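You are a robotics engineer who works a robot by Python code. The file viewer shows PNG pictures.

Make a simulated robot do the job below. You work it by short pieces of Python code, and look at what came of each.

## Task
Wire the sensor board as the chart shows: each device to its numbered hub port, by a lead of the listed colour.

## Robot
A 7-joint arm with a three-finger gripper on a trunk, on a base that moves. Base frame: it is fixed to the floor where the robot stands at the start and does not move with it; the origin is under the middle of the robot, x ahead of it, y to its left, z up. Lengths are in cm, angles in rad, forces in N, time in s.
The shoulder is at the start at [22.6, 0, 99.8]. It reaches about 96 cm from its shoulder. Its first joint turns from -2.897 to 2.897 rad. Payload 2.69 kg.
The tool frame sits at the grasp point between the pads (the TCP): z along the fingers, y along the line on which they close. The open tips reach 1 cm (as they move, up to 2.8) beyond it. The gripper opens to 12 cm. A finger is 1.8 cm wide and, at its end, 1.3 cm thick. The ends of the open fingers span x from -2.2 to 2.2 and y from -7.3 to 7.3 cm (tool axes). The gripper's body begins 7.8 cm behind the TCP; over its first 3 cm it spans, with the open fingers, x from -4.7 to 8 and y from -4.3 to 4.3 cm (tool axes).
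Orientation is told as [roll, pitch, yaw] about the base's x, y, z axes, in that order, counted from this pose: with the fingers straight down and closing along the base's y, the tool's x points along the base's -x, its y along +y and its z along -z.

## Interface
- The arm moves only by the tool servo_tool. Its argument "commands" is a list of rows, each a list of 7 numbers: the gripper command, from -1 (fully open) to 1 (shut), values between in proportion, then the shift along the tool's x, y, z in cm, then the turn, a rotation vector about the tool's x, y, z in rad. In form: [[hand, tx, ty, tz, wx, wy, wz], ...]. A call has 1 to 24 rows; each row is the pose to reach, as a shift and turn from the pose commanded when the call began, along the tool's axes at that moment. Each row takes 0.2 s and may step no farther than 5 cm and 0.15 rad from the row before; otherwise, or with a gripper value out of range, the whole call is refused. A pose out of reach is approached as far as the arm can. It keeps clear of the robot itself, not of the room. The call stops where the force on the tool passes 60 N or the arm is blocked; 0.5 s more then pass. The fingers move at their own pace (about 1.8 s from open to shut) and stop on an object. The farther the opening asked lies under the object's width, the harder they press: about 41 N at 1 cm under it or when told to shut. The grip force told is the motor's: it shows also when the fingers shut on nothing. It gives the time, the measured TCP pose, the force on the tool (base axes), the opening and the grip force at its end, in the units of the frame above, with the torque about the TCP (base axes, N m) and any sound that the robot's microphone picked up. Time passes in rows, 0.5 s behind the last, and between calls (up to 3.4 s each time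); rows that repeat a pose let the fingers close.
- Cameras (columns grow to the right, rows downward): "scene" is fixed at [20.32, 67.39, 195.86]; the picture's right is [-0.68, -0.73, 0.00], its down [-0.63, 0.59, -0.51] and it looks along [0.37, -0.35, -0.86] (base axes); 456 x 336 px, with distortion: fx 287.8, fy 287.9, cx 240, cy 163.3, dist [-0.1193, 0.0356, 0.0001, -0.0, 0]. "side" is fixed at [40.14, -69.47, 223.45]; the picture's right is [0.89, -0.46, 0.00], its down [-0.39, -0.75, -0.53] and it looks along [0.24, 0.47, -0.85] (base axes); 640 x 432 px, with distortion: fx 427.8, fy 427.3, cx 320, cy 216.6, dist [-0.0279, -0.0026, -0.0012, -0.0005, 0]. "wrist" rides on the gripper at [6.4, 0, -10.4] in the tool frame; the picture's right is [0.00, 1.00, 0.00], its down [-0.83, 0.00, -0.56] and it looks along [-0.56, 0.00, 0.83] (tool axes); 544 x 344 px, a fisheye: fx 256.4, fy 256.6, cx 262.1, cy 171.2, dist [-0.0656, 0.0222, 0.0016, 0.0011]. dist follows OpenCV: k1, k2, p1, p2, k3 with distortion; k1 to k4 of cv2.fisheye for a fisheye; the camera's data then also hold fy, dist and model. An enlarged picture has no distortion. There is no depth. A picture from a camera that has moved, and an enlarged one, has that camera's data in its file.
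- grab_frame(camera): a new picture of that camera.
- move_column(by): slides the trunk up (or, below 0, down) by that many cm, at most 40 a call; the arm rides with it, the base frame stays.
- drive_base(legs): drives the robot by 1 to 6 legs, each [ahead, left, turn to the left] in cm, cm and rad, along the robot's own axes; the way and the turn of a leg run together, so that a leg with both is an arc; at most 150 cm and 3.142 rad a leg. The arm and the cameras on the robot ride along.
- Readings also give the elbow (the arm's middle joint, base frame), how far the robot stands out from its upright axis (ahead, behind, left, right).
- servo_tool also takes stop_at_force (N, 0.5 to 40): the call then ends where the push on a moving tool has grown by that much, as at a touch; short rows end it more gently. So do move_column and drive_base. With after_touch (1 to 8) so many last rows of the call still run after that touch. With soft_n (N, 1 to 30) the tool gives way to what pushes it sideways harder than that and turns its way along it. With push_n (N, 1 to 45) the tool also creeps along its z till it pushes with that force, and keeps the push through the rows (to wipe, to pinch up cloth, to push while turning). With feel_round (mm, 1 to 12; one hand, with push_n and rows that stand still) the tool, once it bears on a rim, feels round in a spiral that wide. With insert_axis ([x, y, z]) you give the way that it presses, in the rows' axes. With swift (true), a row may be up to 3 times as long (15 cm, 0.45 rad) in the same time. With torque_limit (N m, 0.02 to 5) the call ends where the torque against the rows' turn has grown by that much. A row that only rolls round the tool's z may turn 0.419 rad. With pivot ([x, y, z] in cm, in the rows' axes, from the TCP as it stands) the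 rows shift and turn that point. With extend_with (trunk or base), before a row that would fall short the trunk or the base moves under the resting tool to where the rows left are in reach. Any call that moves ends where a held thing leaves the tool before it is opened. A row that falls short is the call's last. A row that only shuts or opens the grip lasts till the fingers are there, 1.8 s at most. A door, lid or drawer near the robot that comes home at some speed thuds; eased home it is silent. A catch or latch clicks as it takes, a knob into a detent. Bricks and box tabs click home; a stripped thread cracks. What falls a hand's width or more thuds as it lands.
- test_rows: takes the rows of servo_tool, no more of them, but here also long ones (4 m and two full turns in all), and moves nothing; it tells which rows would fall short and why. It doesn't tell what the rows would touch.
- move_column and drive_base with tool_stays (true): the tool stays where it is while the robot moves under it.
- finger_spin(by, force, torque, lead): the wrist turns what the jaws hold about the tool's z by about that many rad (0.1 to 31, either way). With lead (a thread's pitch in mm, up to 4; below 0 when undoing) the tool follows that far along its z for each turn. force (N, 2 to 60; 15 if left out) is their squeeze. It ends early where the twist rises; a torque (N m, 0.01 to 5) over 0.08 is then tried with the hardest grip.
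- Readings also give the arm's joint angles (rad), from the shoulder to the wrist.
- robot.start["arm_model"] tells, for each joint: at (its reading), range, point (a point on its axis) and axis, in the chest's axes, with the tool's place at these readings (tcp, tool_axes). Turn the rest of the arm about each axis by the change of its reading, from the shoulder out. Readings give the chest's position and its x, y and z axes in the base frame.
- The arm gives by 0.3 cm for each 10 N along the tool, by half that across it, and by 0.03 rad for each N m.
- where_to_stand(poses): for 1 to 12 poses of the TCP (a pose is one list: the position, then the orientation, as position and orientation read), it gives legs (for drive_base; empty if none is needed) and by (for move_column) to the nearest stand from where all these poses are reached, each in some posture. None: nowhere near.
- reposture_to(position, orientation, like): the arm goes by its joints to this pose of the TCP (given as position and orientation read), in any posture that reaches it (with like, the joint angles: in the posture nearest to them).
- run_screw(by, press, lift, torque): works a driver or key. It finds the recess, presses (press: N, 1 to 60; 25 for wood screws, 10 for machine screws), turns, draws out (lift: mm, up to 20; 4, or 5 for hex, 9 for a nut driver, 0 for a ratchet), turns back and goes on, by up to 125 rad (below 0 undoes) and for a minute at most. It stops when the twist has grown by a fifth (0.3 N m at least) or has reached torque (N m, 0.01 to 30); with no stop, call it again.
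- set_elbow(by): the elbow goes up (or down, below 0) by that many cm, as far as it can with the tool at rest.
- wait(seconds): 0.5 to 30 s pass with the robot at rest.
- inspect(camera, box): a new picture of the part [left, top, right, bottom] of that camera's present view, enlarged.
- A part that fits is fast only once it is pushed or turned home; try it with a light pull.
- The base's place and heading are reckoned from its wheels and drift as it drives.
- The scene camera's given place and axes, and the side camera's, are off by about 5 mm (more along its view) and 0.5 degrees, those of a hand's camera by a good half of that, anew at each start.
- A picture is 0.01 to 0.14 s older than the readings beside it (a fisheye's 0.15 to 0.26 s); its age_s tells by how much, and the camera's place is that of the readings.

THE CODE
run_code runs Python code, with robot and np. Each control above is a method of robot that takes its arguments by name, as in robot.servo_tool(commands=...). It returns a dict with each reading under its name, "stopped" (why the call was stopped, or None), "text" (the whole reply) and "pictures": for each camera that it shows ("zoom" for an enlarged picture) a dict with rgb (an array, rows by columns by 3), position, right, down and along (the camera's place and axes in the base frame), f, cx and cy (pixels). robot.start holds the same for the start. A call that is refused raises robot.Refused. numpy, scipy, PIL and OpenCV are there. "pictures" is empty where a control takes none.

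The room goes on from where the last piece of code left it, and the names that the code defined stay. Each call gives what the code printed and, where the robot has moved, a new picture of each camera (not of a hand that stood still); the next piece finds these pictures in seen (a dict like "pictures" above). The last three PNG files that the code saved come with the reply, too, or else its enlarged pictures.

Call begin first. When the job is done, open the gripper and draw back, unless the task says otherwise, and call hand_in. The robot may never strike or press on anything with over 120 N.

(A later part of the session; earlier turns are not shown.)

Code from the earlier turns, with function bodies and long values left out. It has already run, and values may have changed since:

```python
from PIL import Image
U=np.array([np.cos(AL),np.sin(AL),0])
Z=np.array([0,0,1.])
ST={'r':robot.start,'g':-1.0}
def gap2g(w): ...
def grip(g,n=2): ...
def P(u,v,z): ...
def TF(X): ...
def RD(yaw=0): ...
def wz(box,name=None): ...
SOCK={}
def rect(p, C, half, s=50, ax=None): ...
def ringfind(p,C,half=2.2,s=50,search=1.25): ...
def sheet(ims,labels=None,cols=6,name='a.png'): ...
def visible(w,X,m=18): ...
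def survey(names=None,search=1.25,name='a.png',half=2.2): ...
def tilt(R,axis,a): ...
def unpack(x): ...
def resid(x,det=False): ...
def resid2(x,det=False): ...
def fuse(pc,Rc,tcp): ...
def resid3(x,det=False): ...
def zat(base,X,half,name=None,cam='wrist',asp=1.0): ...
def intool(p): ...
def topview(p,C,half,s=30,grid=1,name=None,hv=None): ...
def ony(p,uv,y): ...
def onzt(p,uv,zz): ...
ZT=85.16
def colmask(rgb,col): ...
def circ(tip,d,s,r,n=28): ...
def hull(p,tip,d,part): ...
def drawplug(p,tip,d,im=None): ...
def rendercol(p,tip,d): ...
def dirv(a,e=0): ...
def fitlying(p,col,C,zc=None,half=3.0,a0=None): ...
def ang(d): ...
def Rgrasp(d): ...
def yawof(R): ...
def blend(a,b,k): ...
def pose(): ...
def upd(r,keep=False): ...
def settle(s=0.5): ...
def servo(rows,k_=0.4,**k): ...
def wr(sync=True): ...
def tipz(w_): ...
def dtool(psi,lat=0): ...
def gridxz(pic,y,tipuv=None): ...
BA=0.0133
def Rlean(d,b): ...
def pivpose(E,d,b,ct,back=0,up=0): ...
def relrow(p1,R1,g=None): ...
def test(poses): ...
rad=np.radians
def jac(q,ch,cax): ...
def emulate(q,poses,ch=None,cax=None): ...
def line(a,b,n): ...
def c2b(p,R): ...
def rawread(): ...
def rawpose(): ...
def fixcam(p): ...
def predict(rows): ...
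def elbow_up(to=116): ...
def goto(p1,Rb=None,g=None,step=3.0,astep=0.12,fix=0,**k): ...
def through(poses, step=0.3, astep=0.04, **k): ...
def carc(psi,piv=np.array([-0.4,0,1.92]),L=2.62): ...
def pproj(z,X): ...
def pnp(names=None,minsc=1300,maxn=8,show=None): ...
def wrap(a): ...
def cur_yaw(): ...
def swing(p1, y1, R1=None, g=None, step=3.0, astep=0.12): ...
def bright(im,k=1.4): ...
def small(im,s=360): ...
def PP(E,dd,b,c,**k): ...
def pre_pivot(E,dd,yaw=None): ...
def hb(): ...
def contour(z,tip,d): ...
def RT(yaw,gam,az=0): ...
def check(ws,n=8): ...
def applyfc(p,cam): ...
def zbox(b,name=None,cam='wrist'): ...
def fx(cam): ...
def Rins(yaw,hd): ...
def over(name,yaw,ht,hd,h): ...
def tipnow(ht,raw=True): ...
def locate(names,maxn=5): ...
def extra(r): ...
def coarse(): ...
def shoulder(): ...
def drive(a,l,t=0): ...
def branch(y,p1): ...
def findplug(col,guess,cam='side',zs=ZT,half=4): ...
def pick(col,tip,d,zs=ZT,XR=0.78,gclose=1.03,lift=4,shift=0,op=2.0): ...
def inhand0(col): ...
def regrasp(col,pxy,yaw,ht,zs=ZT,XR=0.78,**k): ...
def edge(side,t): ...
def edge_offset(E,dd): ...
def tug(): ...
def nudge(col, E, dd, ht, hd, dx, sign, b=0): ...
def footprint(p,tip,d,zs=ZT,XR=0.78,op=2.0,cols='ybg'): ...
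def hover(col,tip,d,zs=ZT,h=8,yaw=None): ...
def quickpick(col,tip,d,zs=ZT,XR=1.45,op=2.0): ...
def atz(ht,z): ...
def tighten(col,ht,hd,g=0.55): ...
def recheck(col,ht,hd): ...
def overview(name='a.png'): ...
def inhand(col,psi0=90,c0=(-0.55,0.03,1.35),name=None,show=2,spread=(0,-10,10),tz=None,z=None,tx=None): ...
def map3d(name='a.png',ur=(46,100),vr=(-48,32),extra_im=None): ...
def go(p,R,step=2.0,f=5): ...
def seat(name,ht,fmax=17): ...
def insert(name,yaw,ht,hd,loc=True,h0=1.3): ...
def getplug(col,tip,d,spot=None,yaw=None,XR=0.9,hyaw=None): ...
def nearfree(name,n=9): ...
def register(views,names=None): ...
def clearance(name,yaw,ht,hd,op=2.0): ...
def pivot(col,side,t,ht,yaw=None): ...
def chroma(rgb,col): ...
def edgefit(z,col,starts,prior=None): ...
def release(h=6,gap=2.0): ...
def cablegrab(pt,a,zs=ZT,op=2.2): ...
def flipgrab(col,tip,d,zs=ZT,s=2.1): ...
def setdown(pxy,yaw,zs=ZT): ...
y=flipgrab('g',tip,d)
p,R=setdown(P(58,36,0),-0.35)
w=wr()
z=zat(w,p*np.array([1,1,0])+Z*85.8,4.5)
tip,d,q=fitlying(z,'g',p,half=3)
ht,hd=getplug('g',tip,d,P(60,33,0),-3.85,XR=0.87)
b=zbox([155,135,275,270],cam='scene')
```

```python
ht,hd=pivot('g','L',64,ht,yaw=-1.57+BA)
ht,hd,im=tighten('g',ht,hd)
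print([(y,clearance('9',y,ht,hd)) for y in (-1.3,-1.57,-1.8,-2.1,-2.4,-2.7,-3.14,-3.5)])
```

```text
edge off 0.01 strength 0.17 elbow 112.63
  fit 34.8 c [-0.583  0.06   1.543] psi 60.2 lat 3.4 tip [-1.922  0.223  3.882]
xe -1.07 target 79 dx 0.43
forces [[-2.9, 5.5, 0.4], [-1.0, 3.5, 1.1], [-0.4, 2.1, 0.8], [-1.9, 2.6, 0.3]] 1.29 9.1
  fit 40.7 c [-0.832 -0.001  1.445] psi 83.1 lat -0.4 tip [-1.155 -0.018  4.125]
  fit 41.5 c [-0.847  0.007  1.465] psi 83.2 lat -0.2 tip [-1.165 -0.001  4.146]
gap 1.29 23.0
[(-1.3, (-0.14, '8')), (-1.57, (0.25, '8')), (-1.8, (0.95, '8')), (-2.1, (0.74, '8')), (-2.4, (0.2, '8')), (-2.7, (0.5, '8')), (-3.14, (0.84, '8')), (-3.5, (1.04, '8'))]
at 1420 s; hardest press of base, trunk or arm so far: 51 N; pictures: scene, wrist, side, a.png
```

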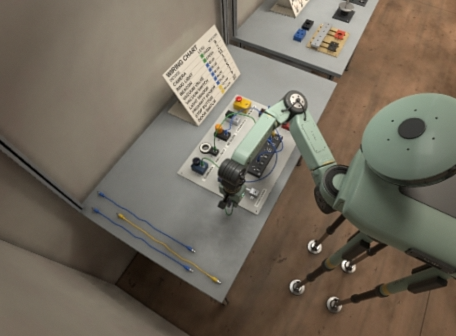

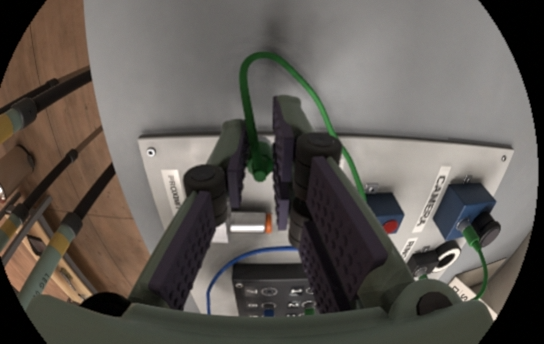

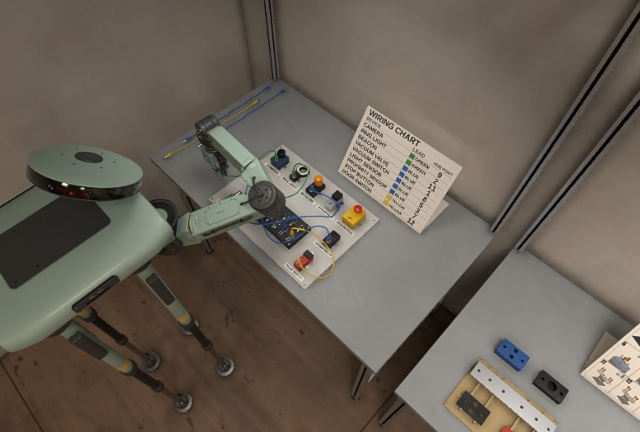

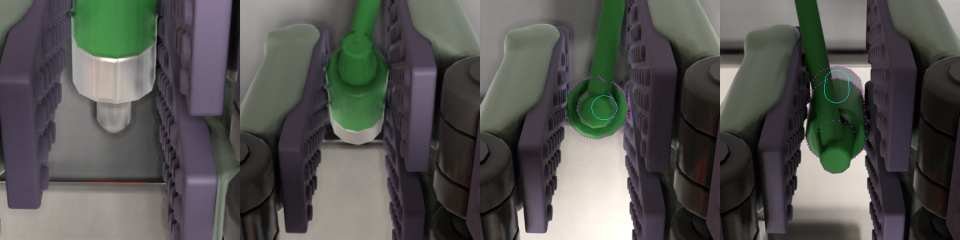

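```python
ht=atz(ht,4.1)
goto(P(64,18,102),RD(-1.8),step=2); go(P(65,4,108),RD(-1.9),f=3); go(*over('9',-1.9,ht+Rins(-1.9,hd).T@(-U*1.2),hd,14),f=3); go(*over('9',-1.9,ht+Rins(-1.9,hd).T@(-U*1.2),hd,4),step=1.2,f=3); go(*over('9',-1.9,ht,hd,2.0),step=1,f=3); r=settle(); print(r['mean force'])
t2,d2,im=recheck('g',ht,hd)
s=fx('scene'); b=zat(s,SOCK['9']+Z*3,9,cam='scene'); s=fx('side'); c=zat(s,SOCK['9']+Z*3,9,cam='side',asp=0.9); sheet([small(im,334),b['rgb'],small(c['rgb'],334)])
```

```text
[-0.45, -0.23, 0.47]
  fit 45.9 c [-0.819  0.013  1.428] psi 83.1 lat -0.2 tip [-1.142  0.003  4.109]
gap 1.29 22.6
at 1438 s; hardest press of base, trunk or arm so far: 51 N; pictures: scene, wrist, side, a.png
```

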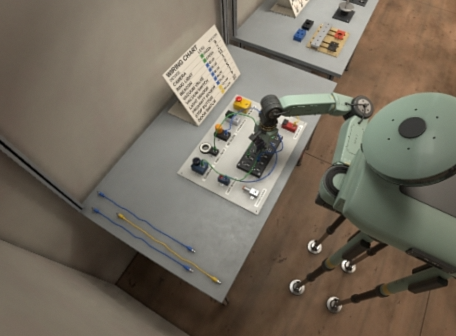

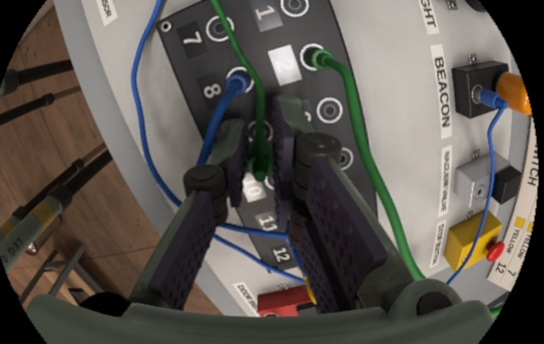

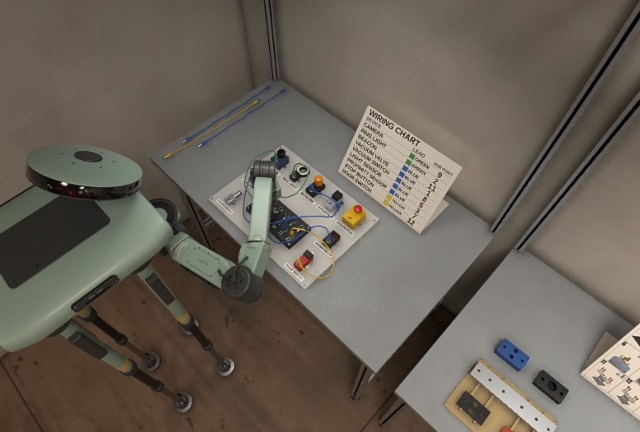

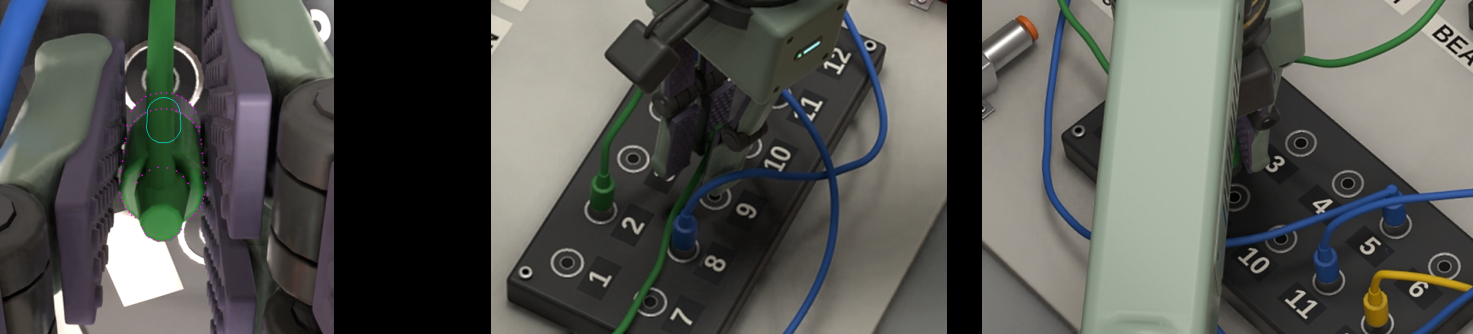

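```python
ht,hd=t2,d2
insert('9',-1.9,ht,hd); release(18)
go(P(60,8,111),RD(-1.3)); goto(P(60,-2,113),RD(-0.2),g=-1); settle()
w=wr(); z=zat(w,P(72,-3,90),19); topview(z,P(71,-3,88.4),17,s=18,grid=0,name='a.png',hv=24);
```

```text
pnp n 4 dpos(uvz) [ 0.01  -0.071  0.067] drot mrad [ 3.368 -1.557 -1.321] rms 0.51
first stop [3.1, 1.6, -2.3] [-0.083 -0.062 -0.414] []
  >> heard: snap
pushed [1.75, 3.51, 15.57] [-0.103 -0.089 -1.08 ] snap True
tug [2.68, 3.05, -2.29] []
released [-0.3, -0.6, -0.1]
at 1467 s; hardest press of base, trunk or arm so far: 51 N; pictures: scene, wrist, side, a.png
```

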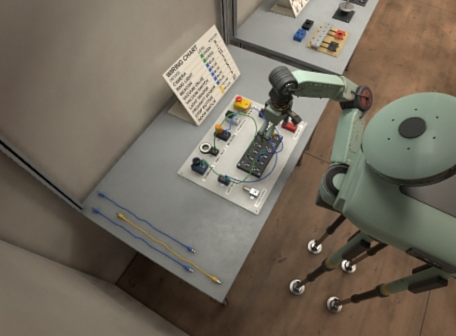

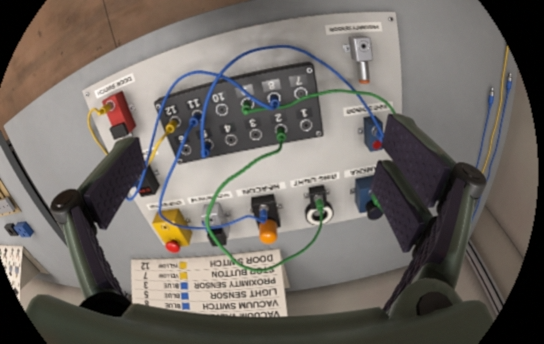

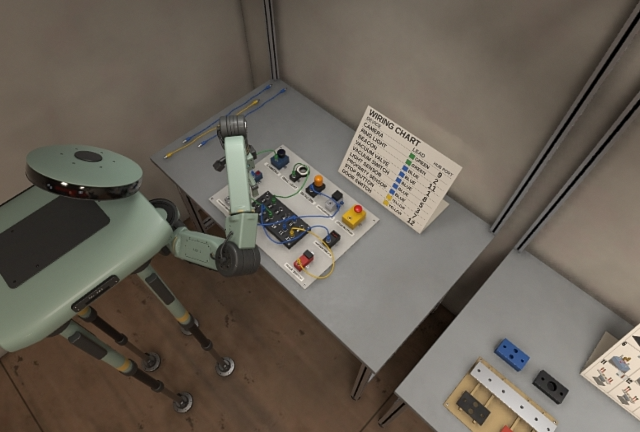

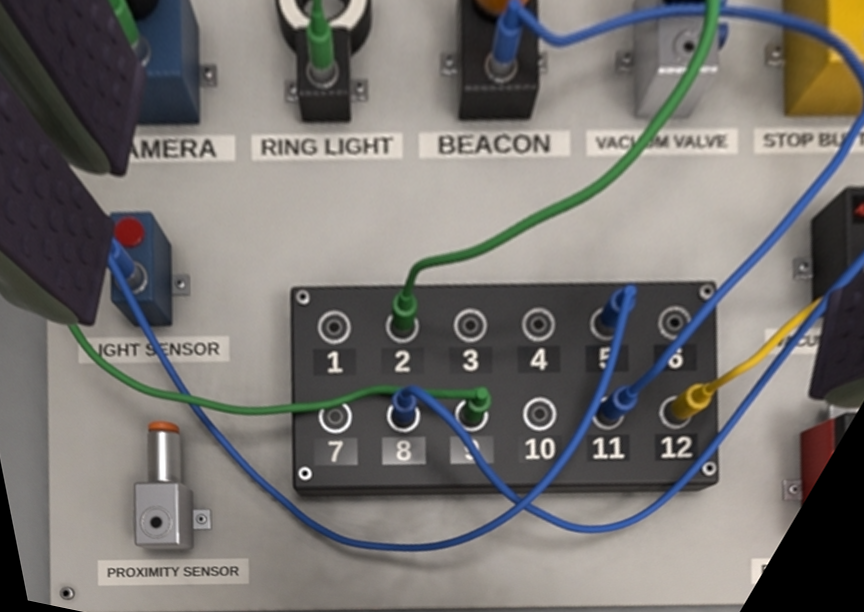

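```python
goto(P(60,24,110),RD(-1.3),g=gap2g(4))
tip,d=findplug('b',P(70,44.5,0),cam='scene',half=3)
ht,hd=getplug('b',tip,d,XR=0.87)
goto(P(60,36,95),RD(-2.8),step=2); goto(P(58,27,94),RD(-2.0),step=2)
ht,hd=pivot('b','L',59,ht,yaw=-1.57+BA)
ht,hd,im=tighten('b',ht,hd)
print([(y,clearance('1',y,ht,hd)) for y in (-1.0,-1.3,-1.57,-1.9,-2.3,-2.7)])
```

```text
find [67.323 44.617 85.81 ] -3.12 0.85
hover [67.306 44.554 85.81 ] -3.115 0.92 {'rear': 0.0, 'front': 0.0, 'thumb': 0.0} q7 1.513
touch at 2.43 [-0.4, -0.3, 1.0] False
Traceback (most recent call last):
  File "code115", line 3, in <module>
    ht,hd=getplug('b',tip,d,XR=0.87)
          ~~~~~~~^^^^^^^^^^^^^^^^^^^
  File "code76", line 9, in getplug
    else: im1=pick(col,tip,d,XR=XR)
              ~~~~^^^^^^^^^^^^^^^^^
  File "code53", line 10, in pick
    if zt>2.92 or not r['stopped']: zbox([182,80,342,240],'a.png'); raise RuntimeError('touch height')
                                                                    ^^^^^^^^^^^^^^^^^^^^^^^^^^^^^^^^^^
RuntimeError: touch height
at 1483 s; hardest press of base, trunk or arm so far: 51 N; pictures: scene, wrist, side, a.png
```

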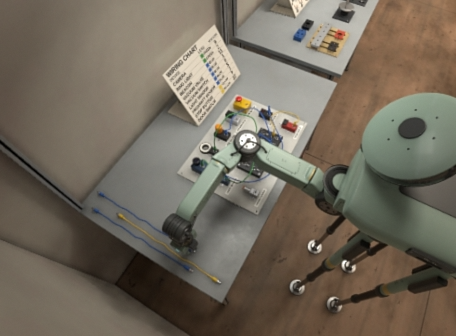

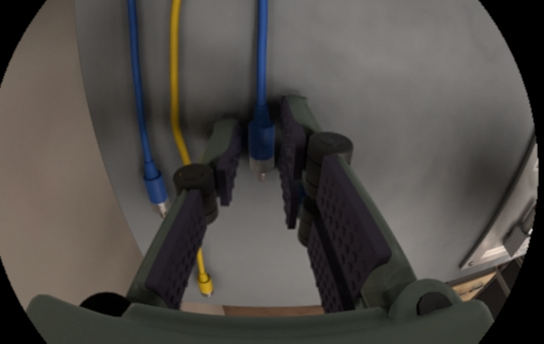

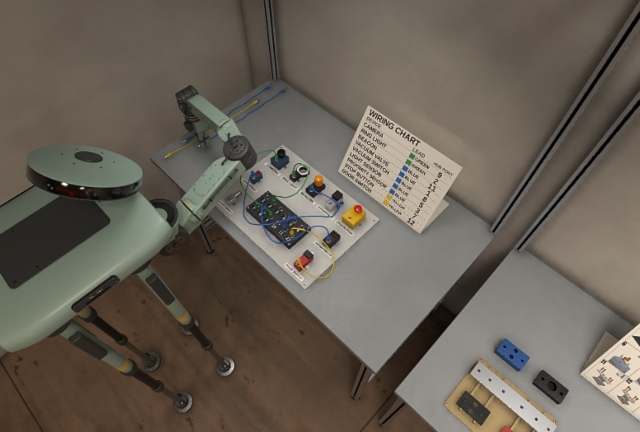

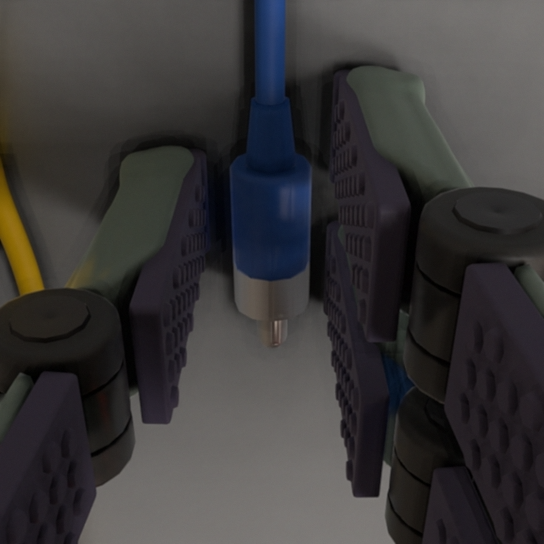

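```python
import inspect as _ins
print(pose())
```

```text
(array([52.662, 64.239, 87.586]), array([[ 0.944,  0.33 , -0.001],
       [ 0.33 , -0.944,  0.   ],
       [-0.001, -0.001, -1.   ]]))
at 1483 s; hardest press of base, trunk or arm so far: 51 N; pictures: none, as the robot has not moved
```

```python
r=settle(); print(r['force'],r['finger_gap'],TF(pose()[0]))
zbox([162,60,362,260],'a.png')
```

```text
[0.7, 0.6, 1.0] 2.01 [70.018 44.693 87.586]
at 1484 s; hardest press of base, trunk or arm so far: 51 N; pictures: scene, wrist, side, a.png
```

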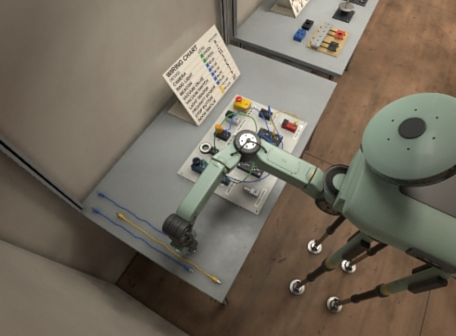

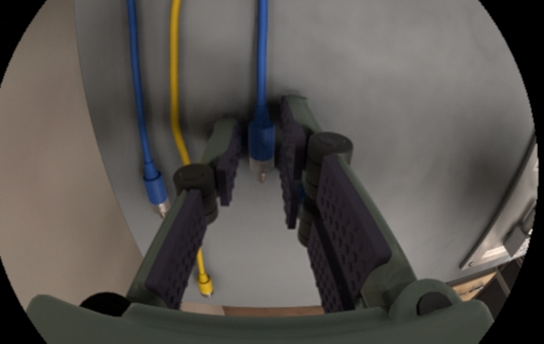

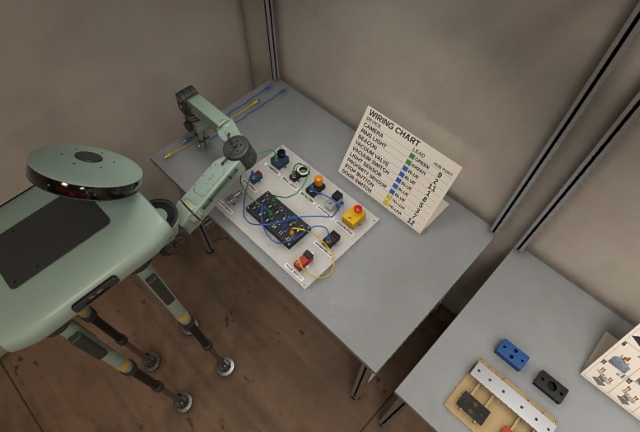

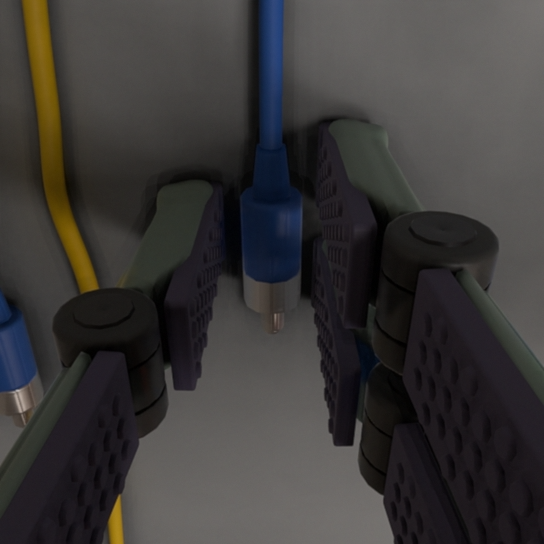

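```python
p,R=pose(); goto(p+Z*0.7,k_=0); r=settle(); print('free',r['mean force'] if 'mean force' in r else r['force'])
r=servo([[ST['g'],0,0,0.1*k,0,0,0] for k in range(1,14)],stop_at_force=2.5); zt=pose()[0][2]-ZT
print('touch at %.2f'%zt,r['force'],r['stopped'])
settle(); w=wr(); tip=P(67.3,44.55,ZT+.65); d=dirv(-3.115)
z=zat(w,tip-2.3*d,3.0); t2,d2,q=fitlying(z,'b',tip-2.7*d,zc=ZT+0.65,a0=ang(d),half=1.0); im=drawplug(z,t2,d2)
p,R=pose(); c=R.T@(t2-2.3*d2-p); print(TF(t2),ang(d2),q,c,c[0]-(0.87-1.3))
Image.fromarray(im).save('a.png'); zbox([270,160,330,220],'b.png')
```

```text
free [-0.33, 0.1, -0.02]
touch at 2.51 [0.4, 0.3, -0.8] stopped in row 8: the force on the tool changed by as much as was asked; the commanded pose now lies on the row's line, as far along as the tool got
[67.423 44.657 85.81 ] -3.1244109341096435 0.928973698823767 [-0.319  0.125  1.93 ] 0.11061378553341478
at 1487 s; hardest press of base, trunk or arm so far: 51 N; pictures: scene, wrist, side, a.png, b.png
```

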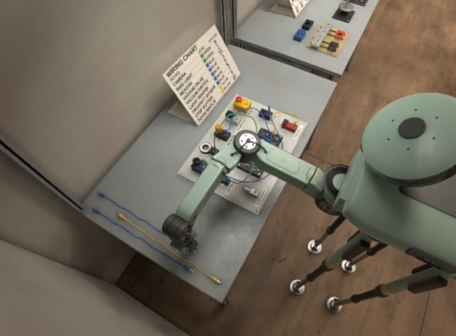

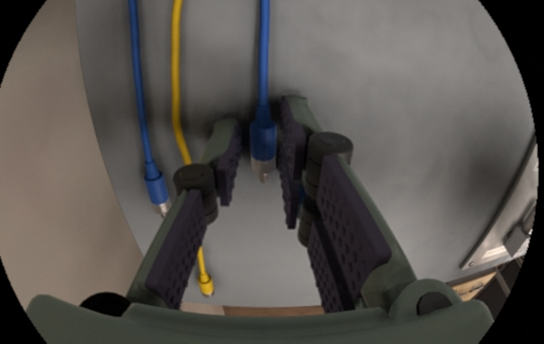

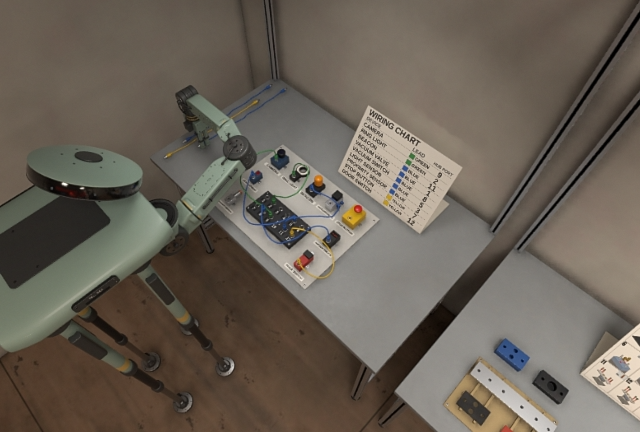

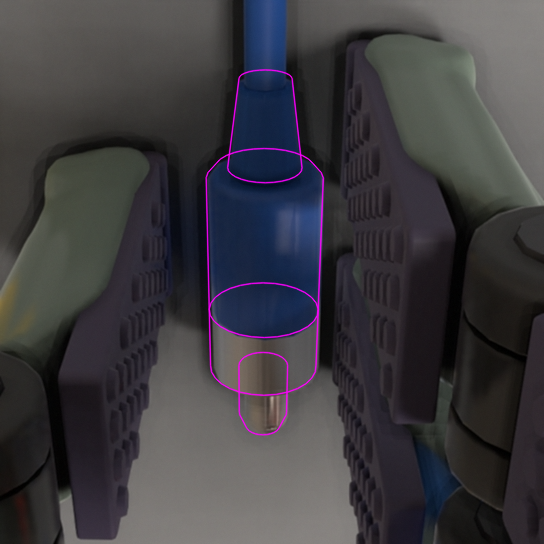

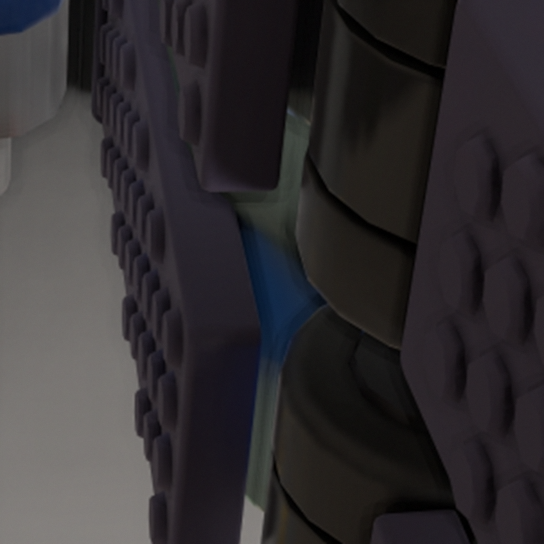

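```python
ex=0.11; ey=0.1
servo([[ST['g'],0,0,-0.08,0,0,0],[ST['g'],ex/2,ey/2,-0.08,0,0,0],[ST['g'],ex,ey,-0.08,0,0,0],[ST['g'],ex,ey,0,0,0,0]],k_=0)
r=servo([[gap2g(1.03),0,0,0.03*k,0,0,0] for k in (1,2,3,3,3)],k_=0); print('closed',r['finger_gap'],r['gripper_force'],r['force'])
upd(r); p,R=pose(); r=goto(p+Z*4,step=1.5); print('lifted',r['finger_gap'],r['gripper_force'],r['force'])
settle(); ht,hd,im=inhand0('b'); Image.fromarray(im).save('a.png')
```

```text
closed 1.29 7.9 [0.4, 1.2, 2.3]
lifted 1.29 8.1 [-0.2, 0.2, -0.2]
  flat fit 48.9 c [-0.078 -0.003  1.98 ] psi 1.2 tip [-2.778 -0.004  2.037]
at 1491 s; hardest press of base, trunk or arm so far: 51 N; pictures: scene, wrist, side, a.png
```

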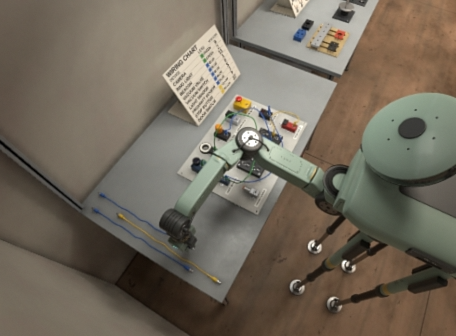

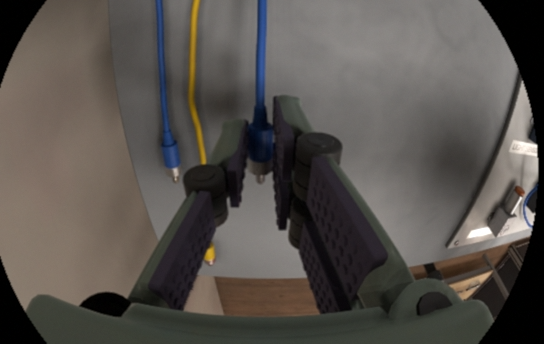

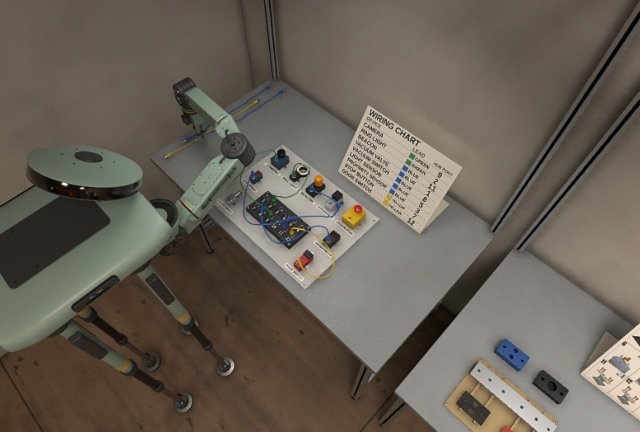

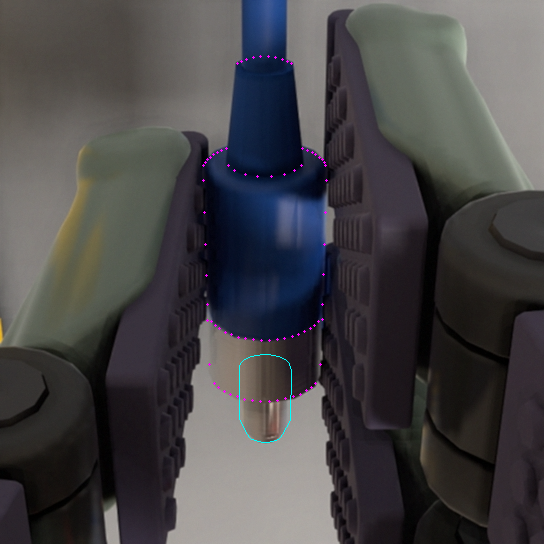

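```python
goto(P(60,36,95),RD(-2.8)); goto(P(58,27,94),RD(-2.0))
ht,hd=pivot('b','L',59,ht,yaw=-1.57+BA)
```

```text
>> stopped in row 5: the held thing left the tool; the commanded pose is now the measured one
Traceback (most recent call last):
  File "code120", line 1, in <module>
    goto(P(60,36,95),RD(-2.8)); goto(P(58,27,94),RD(-2.0))
    ~~~~^^^^^^^^^^^^^^^^^^^^^^
  File "code29", line 35, in goto
    raise RuntimeError('STOP '+r['stopped'])
RuntimeError: STOP stopped in row 5: the held thing left the tool; the commanded pose is now the measured one
at 1493 s; hardest press of base, trunk or arm so far: 51 N; pictures: scene, wrist, side
```

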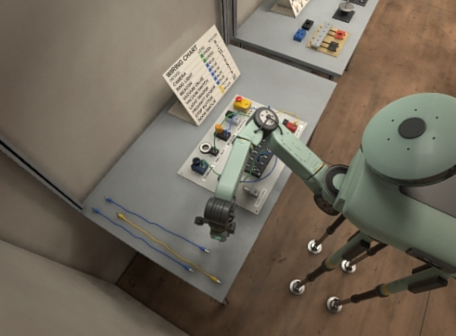

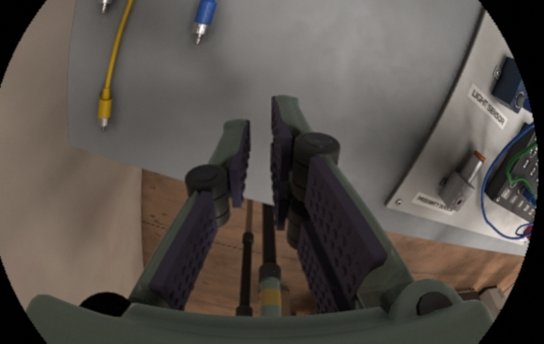

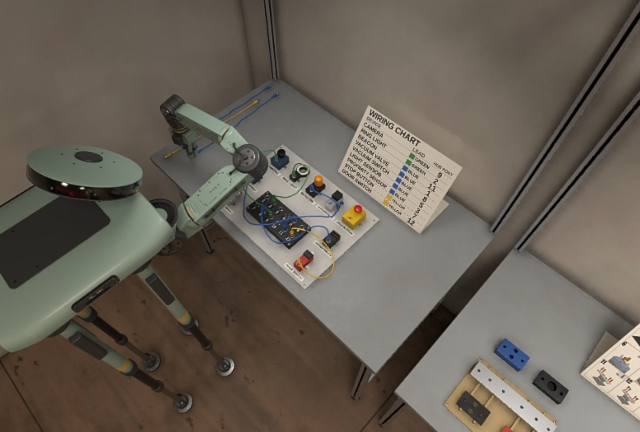

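```python
print(ST['r']['text'])
print(TF(pose()[0]))
zbox([140,70,310,190],'a.png',cam='side'); zbox([80,170,240,300],'b.png',cam='scene')
```

```text
t: 1493.2
position: [46.05, 53.01, 94.93]
orientation: [-0.003, 0.008, -2.493]
force: [-0.9, 0.7, -0.5]
torque: [0.01, 0.0, 0.0]
finger_gap: 1.07
gripper_force: 0.1
joint angles: [0.29, 1.929, -1.36, 2.018, -1.166, 1.593, 1.452]
elbow: [60.88, 20.2, 116.13]
joints allow a turn about the tool's z of: [1.571, -4.538]
trunk travel left (down, up): [-60.6, 0.7]
robot x, y, heading: [6.44, 8.14, 0.33]
stands out: [62.6, 30.6, 34.5, 30.6]
chest position: [18.54, 12.16, 102.88]
chest axes: [[0.9465, 0.3228, 0.0], [-0.3228, 0.9465, 0.0], [0.0, 0.0, 1.0]]
hardest press of base, trunk or arm so far: 51 N
stops so far: 1
stopped in row 5: the held thing left the tool; the commanded pose is now the measured one
[60.158 35.983 94.874]
at 1493 s; hardest press of base, trunk or arm so far: 51 N; pictures: a.png, b.png
```

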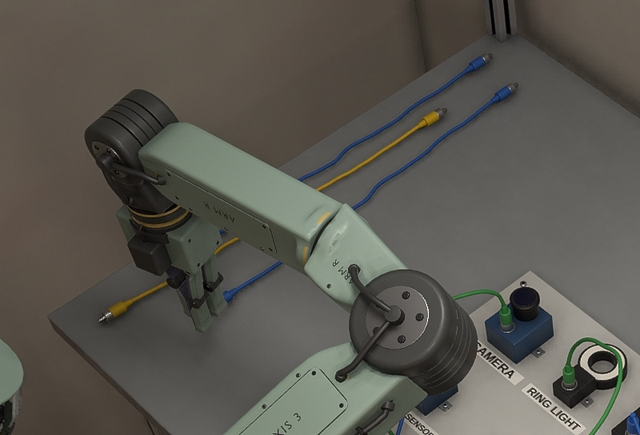

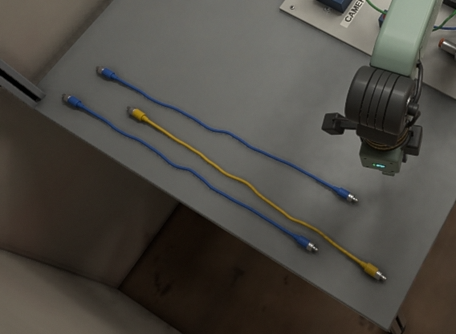

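```python
tip,d=findplug('b',P(66,41,ZT+.65),cam='scene',half=5)
ht,hd=getplug('b',tip,d)
```

```text
find [62.75  42.072 85.81 ] -3.11 0.85
hover [62.902 42.042 85.81 ] -3.109 0.9 {'rear': 0.0, 'front': 0.0, 'thumb': 0.0} q7 1.611
touch at 2.57 [-1.1, -0.5, 0.8] True
 at table: ex 0.01 ey 0.04 dang -0.00 q 0.90
closed 1.25 6.5 [0.5, 0.8, 0.8]
lifted 1.25 7.0 [0.3, -0.1, -0.9]
  flat fit 49.2 c [-0.08  -0.004  1.972] psi 0.7 tip [-2.78  -0.018  2.004]
at 1505 s; hardest press of base, trunk or arm so far: 51 N; pictures: scene, wrist, side, a.png
```

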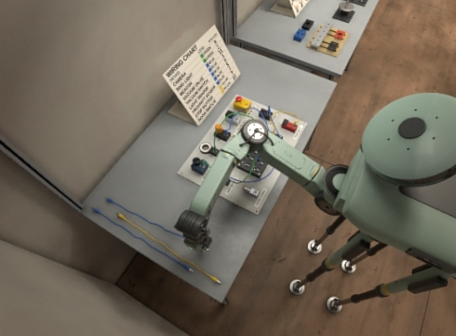

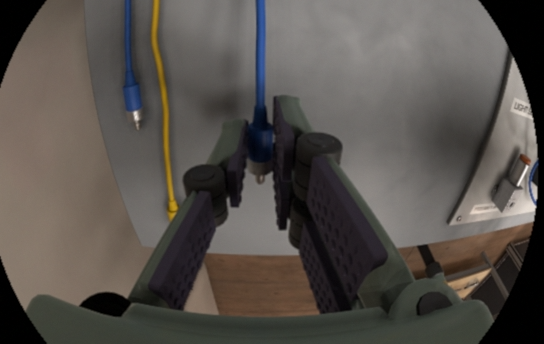

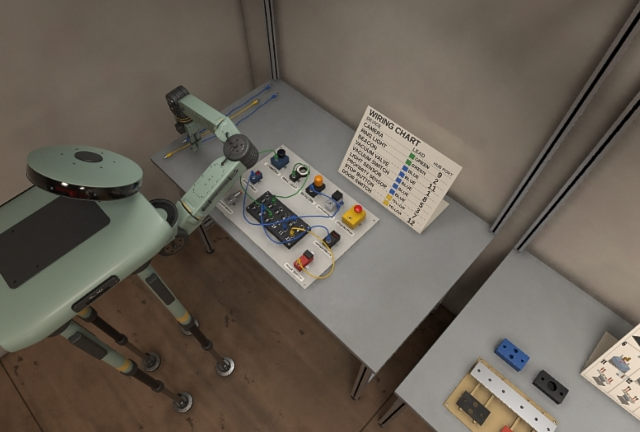

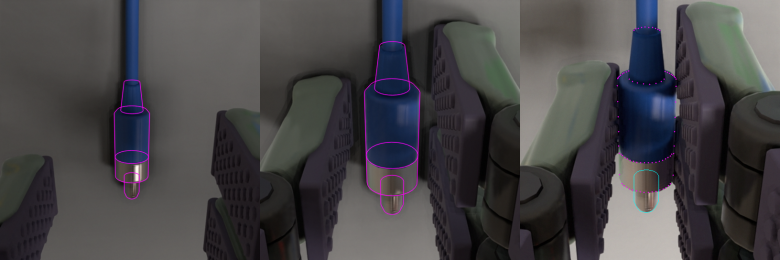

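```python
r=goto(P(63,34,92.3),RD(-2.7),step=0.8,astep=0.04); print(r['finger_gap'],r['gripper_force'],r['force'])
r=goto(P(59,27,92.5),RD(-2.2),step=0.7,astep=0.04); print(r['finger_gap'],r['gripper_force'],r['force'])
settle(); ht,hd,im=inhand0('b'); Image.fromarray(im).save('a.png')
```

```text
1.25 6.4 [0.4, -0.2, 0.5]
1.32 6.8 [-0.3, 0.8, 0.1]
  flat fit 50.8 c [-0.097  0.009  1.975] psi -0.5 tip [-2.797  0.004  1.953]
at 1511 s; hardest press of base, trunk or arm so far: 51 N; pictures: scene, wrist, side, a.png
```

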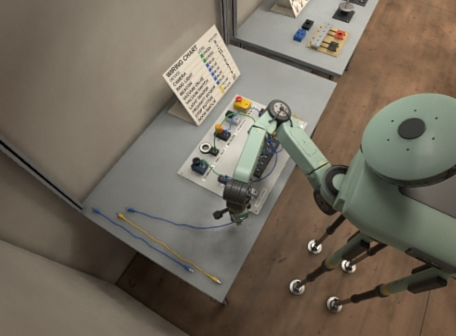

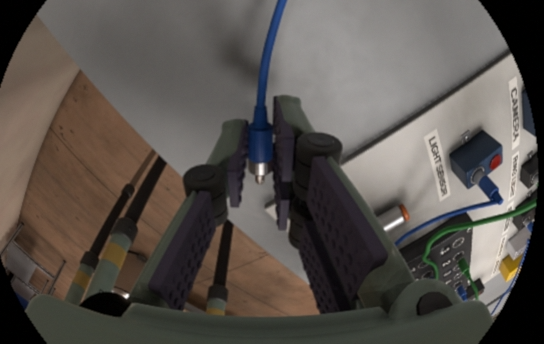

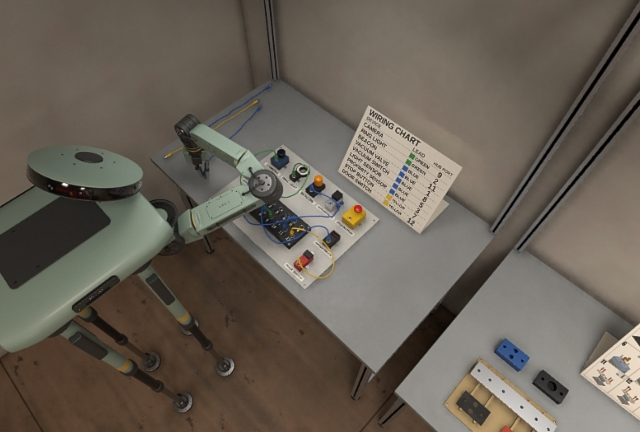

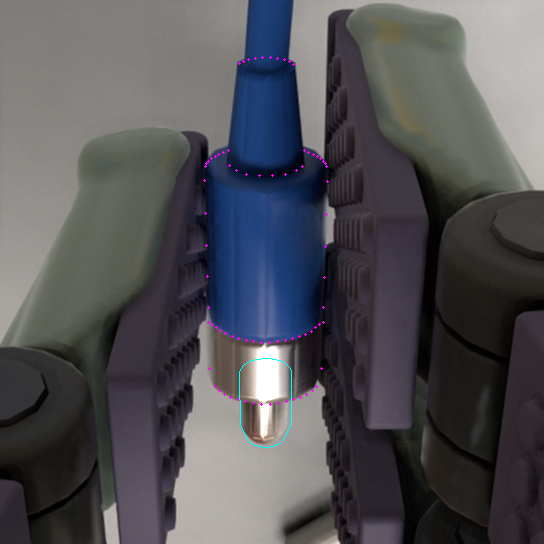

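```python
goto(P(59,24,92.5),RD(-1.57+BA),step=0.7,astep=0.05)
ht,hd=pivot('b','L',59,ht,yaw=-1.57+BA)
```

```text
edge off 0.03 strength 0.16 elbow 113.36
  fit 31.1 c [-0.426 -0.01   1.455] psi 62.9 lat -2.9 tip [-1.653 -0.146  3.856]
xe -0.91 target 79 dx 0.34
forces [[-1.6, 4.6, 1.4], [-1.4, 3.5, 0.7], [-1.5, 2.9, 0.2], [-1.3, 2.0, -0.5]] 1.29 8.1
  fit 48.9 c [-0.74   0.028  1.408] psi 78.9 lat -0.6 tip [-1.258  0.001  4.058]
at 1541 s; hardest press of base, trunk or arm so far: 51 N; pictures: scene, wrist, side, a.png
```

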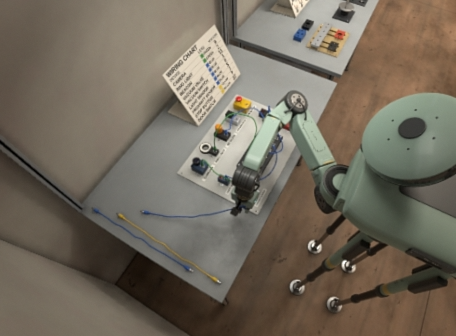

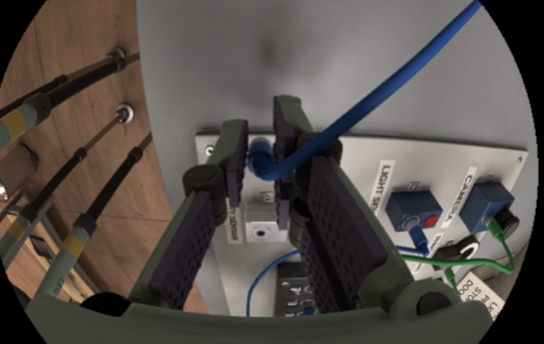

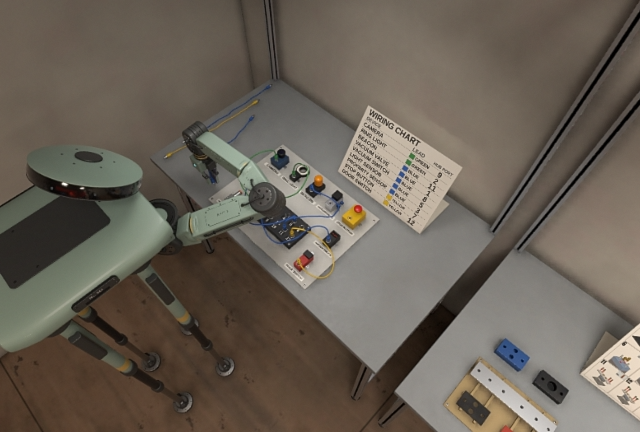

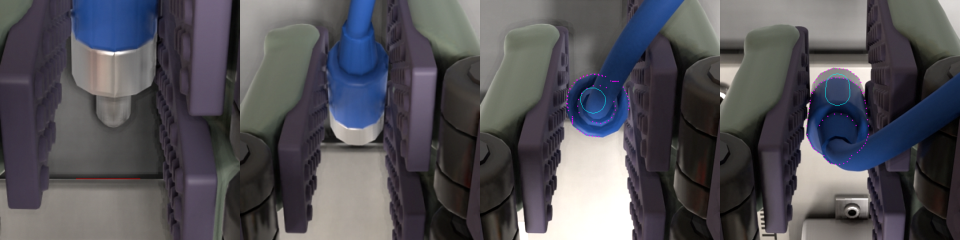

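```python
ht,hd,im=tighten('b',ht,hd)
print(BA)
for y in np.arange(-4.6,0.9,0.3): print(round(y,2),clearance('1',y,ht,hd),end=' | ')
goto(P(59,24,100),RD(-2.0),step=1.5,astep=0.08); settle()
ht,hd,im2=recheck('b',ht,hd); sheet([small(im,300),small(im2,300)])
zbox([225,130,365,270],'b.png',cam='side')
```

```text
fit 48.3 c [-0.725  0.028  1.383] psi 79.0 lat -0.6 tip [-1.24  -0.002  4.033]
gap 1.29 24.1
0.0133
-4.6 (0.07, '2') | -4.3 (-0.22, '2') | -4.0 (-0.48, '2') | -3.7 (0.26, '2') | -3.4 (0.74, '2') | -3.1 (0.86, '2') | -2.8 (0.66, '2') | -2.5 (0.3, '2') | -2.2 (0.62, '2') | -1.9 (1.14, '2') | -1.6 (1.39, '2') | -1.3 (1.77, '2') | -1.0 (2.09, '2') | -0.7 (1.43, '2') | -0.4 (0.91, '2') | -0.1 (0.78, '2') | 0.2 (0.74, '2') | 0.5 (0.39, '2') | 0.8 (0.28, '2') |   fit 44.6 c [-0.711  0.024  1.357] psi 78.9 lat -0.5 tip [-1.23  -0.002  4.007]
gap 1.29 23.4
at 1546 s; hardest press of base, trunk or arm so far: 51 N; pictures: scene, wrist, side, a.png, b.png
```

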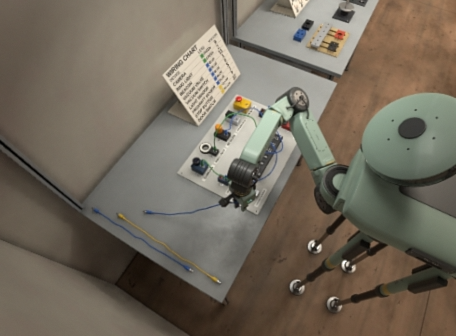

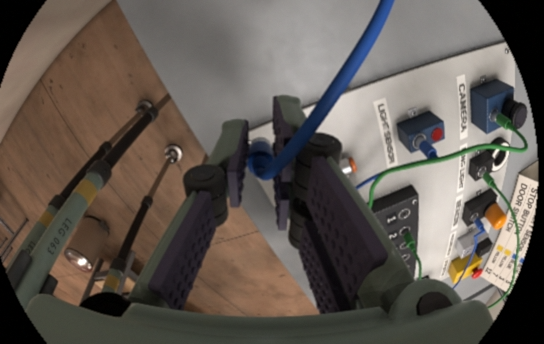

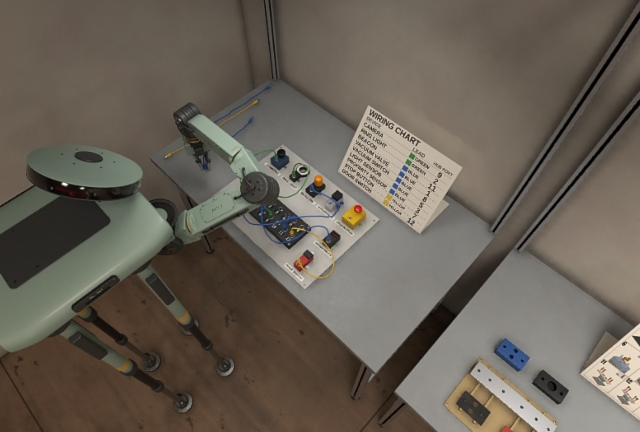

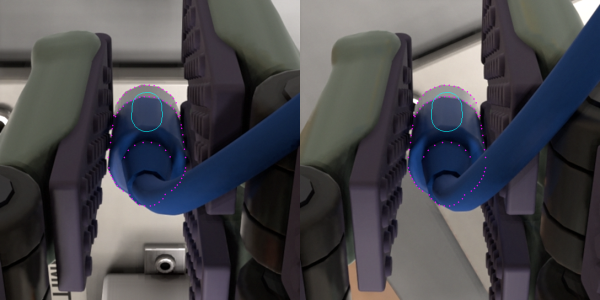

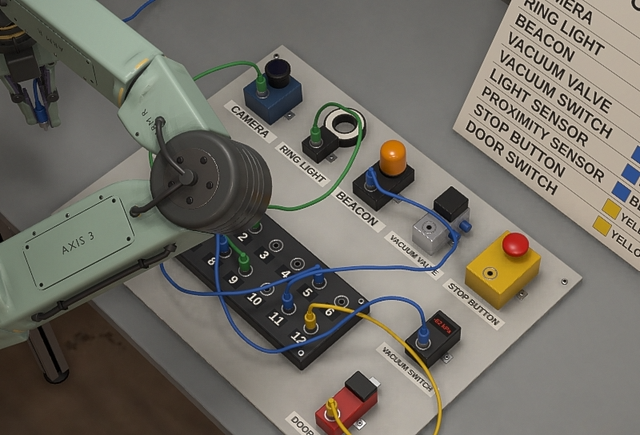

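```python
goto(P(56,24,102),RD(-2.6),step=1.0,astep=0.08)
r=goto(P(48,22,105),RD(-2.6),step=1.0,astep=0.08); settle(); print(r['force'],r['finger_gap'])
zbox([100,140,280,280],'a.png',cam='scene')
```

```text
[-0.6, -0.3, -0.5] 1.29
at 1551 s; hardest press of base, trunk or arm so far: 51 N; pictures: scene, wrist, side, a.png
```

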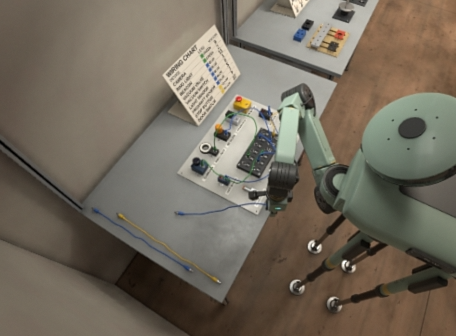

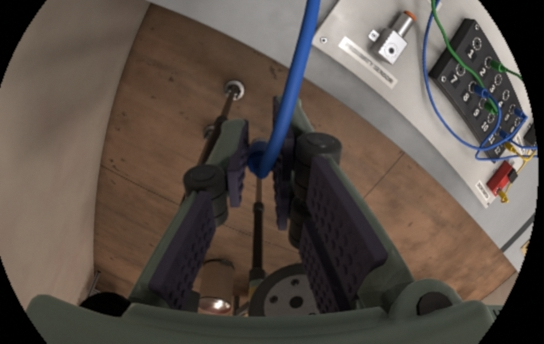

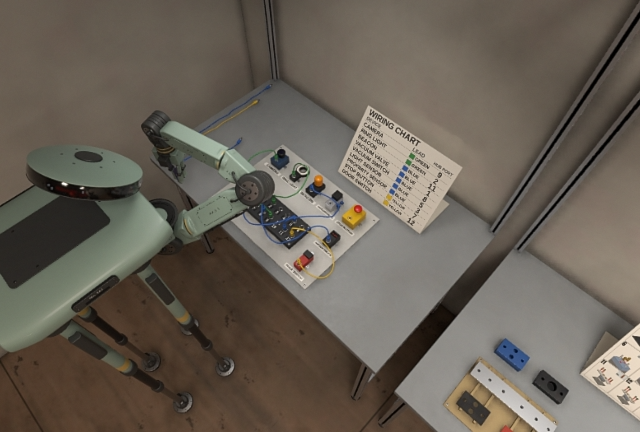

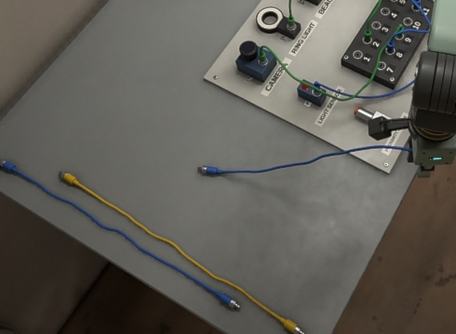

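```python
go(P(57,10,106),RD(-2.1),step=1.5,f=4)
p,R=over('1',-1.6,ht,hd,9); go(p+P(-2,1,0)-P(0,0,0),R,step=1.5,f=4)
go(*over('1',-1.6,ht,hd,4.5),step=1.0,f=3); settle()
ht,hd,im=recheck('b',ht,hd)
zbox([162,50,362,250],'a.png'); Image.fromarray(im).save('b.png')
```

```text
fit 40.6 c [-0.725  0.049  1.326] psi 81.3 lat -2.0 tip [-1.133 -0.045  3.993]
gap 1.29 23.9
at 1568 s; hardest press of base, trunk or arm so far: 51 N; pictures: scene, wrist, side, a.png, b.png
```

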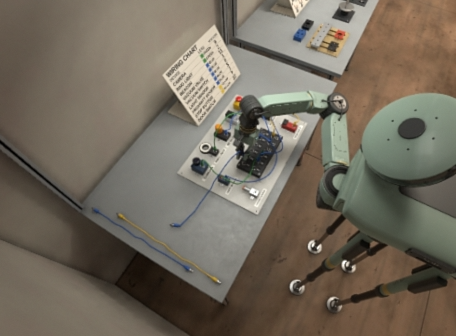

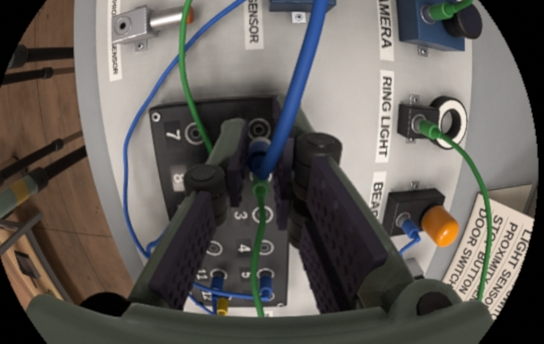

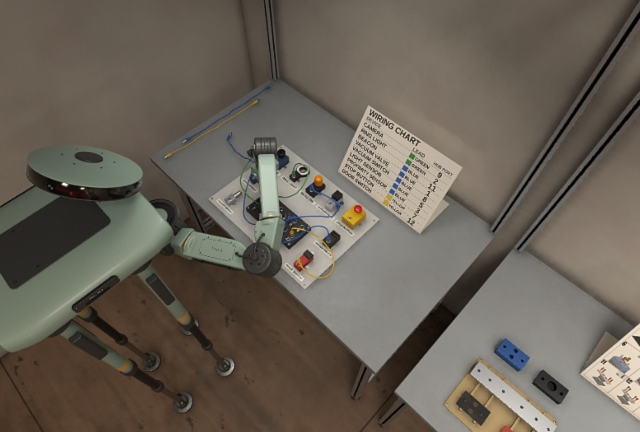

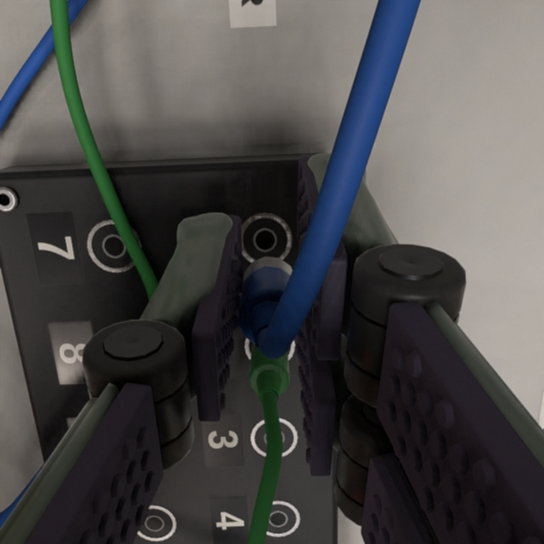

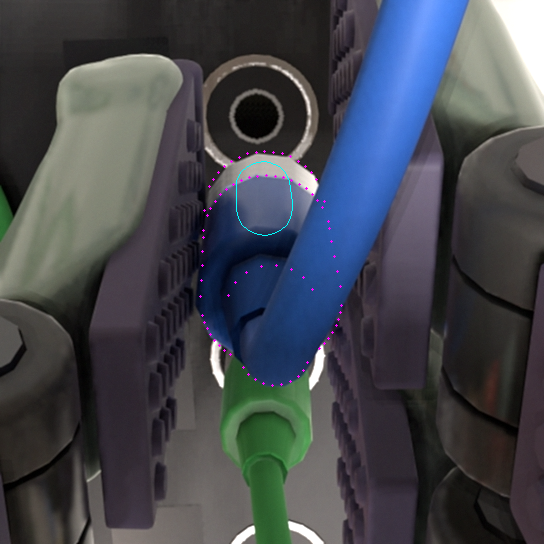

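```python
ht=np.array([-1.21,-0.012,4.02]); ps=rad(79.5); la=rad(-0.8); hd=np.array([-np.cos(ps)*np.cos(la),np.sin(la),np.sin(ps)*np.cos(la)])
insert('1',-1.6,ht,hd)
zbox([192,90,332,230],'a.png')
```

```text
pnp n 2 dpos(uvz) [0.075 0.088 0.155] drot mrad [-0.576 -0.164 -1.127] rms 0.03
first stop [-2.0, -2.2, -1.5] [-0.081 -0.048 -0.576] []
  >> heard: snap
pushed [-3.1, -3.03, 12.09] [-0.066 -0.219 -1.096] snap True
tug [-1.82, -2.9, -2.77] []
at 1581 s; hardest press of base, trunk or arm so far: 51 N; pictures: scene, wrist, side, a.png
```

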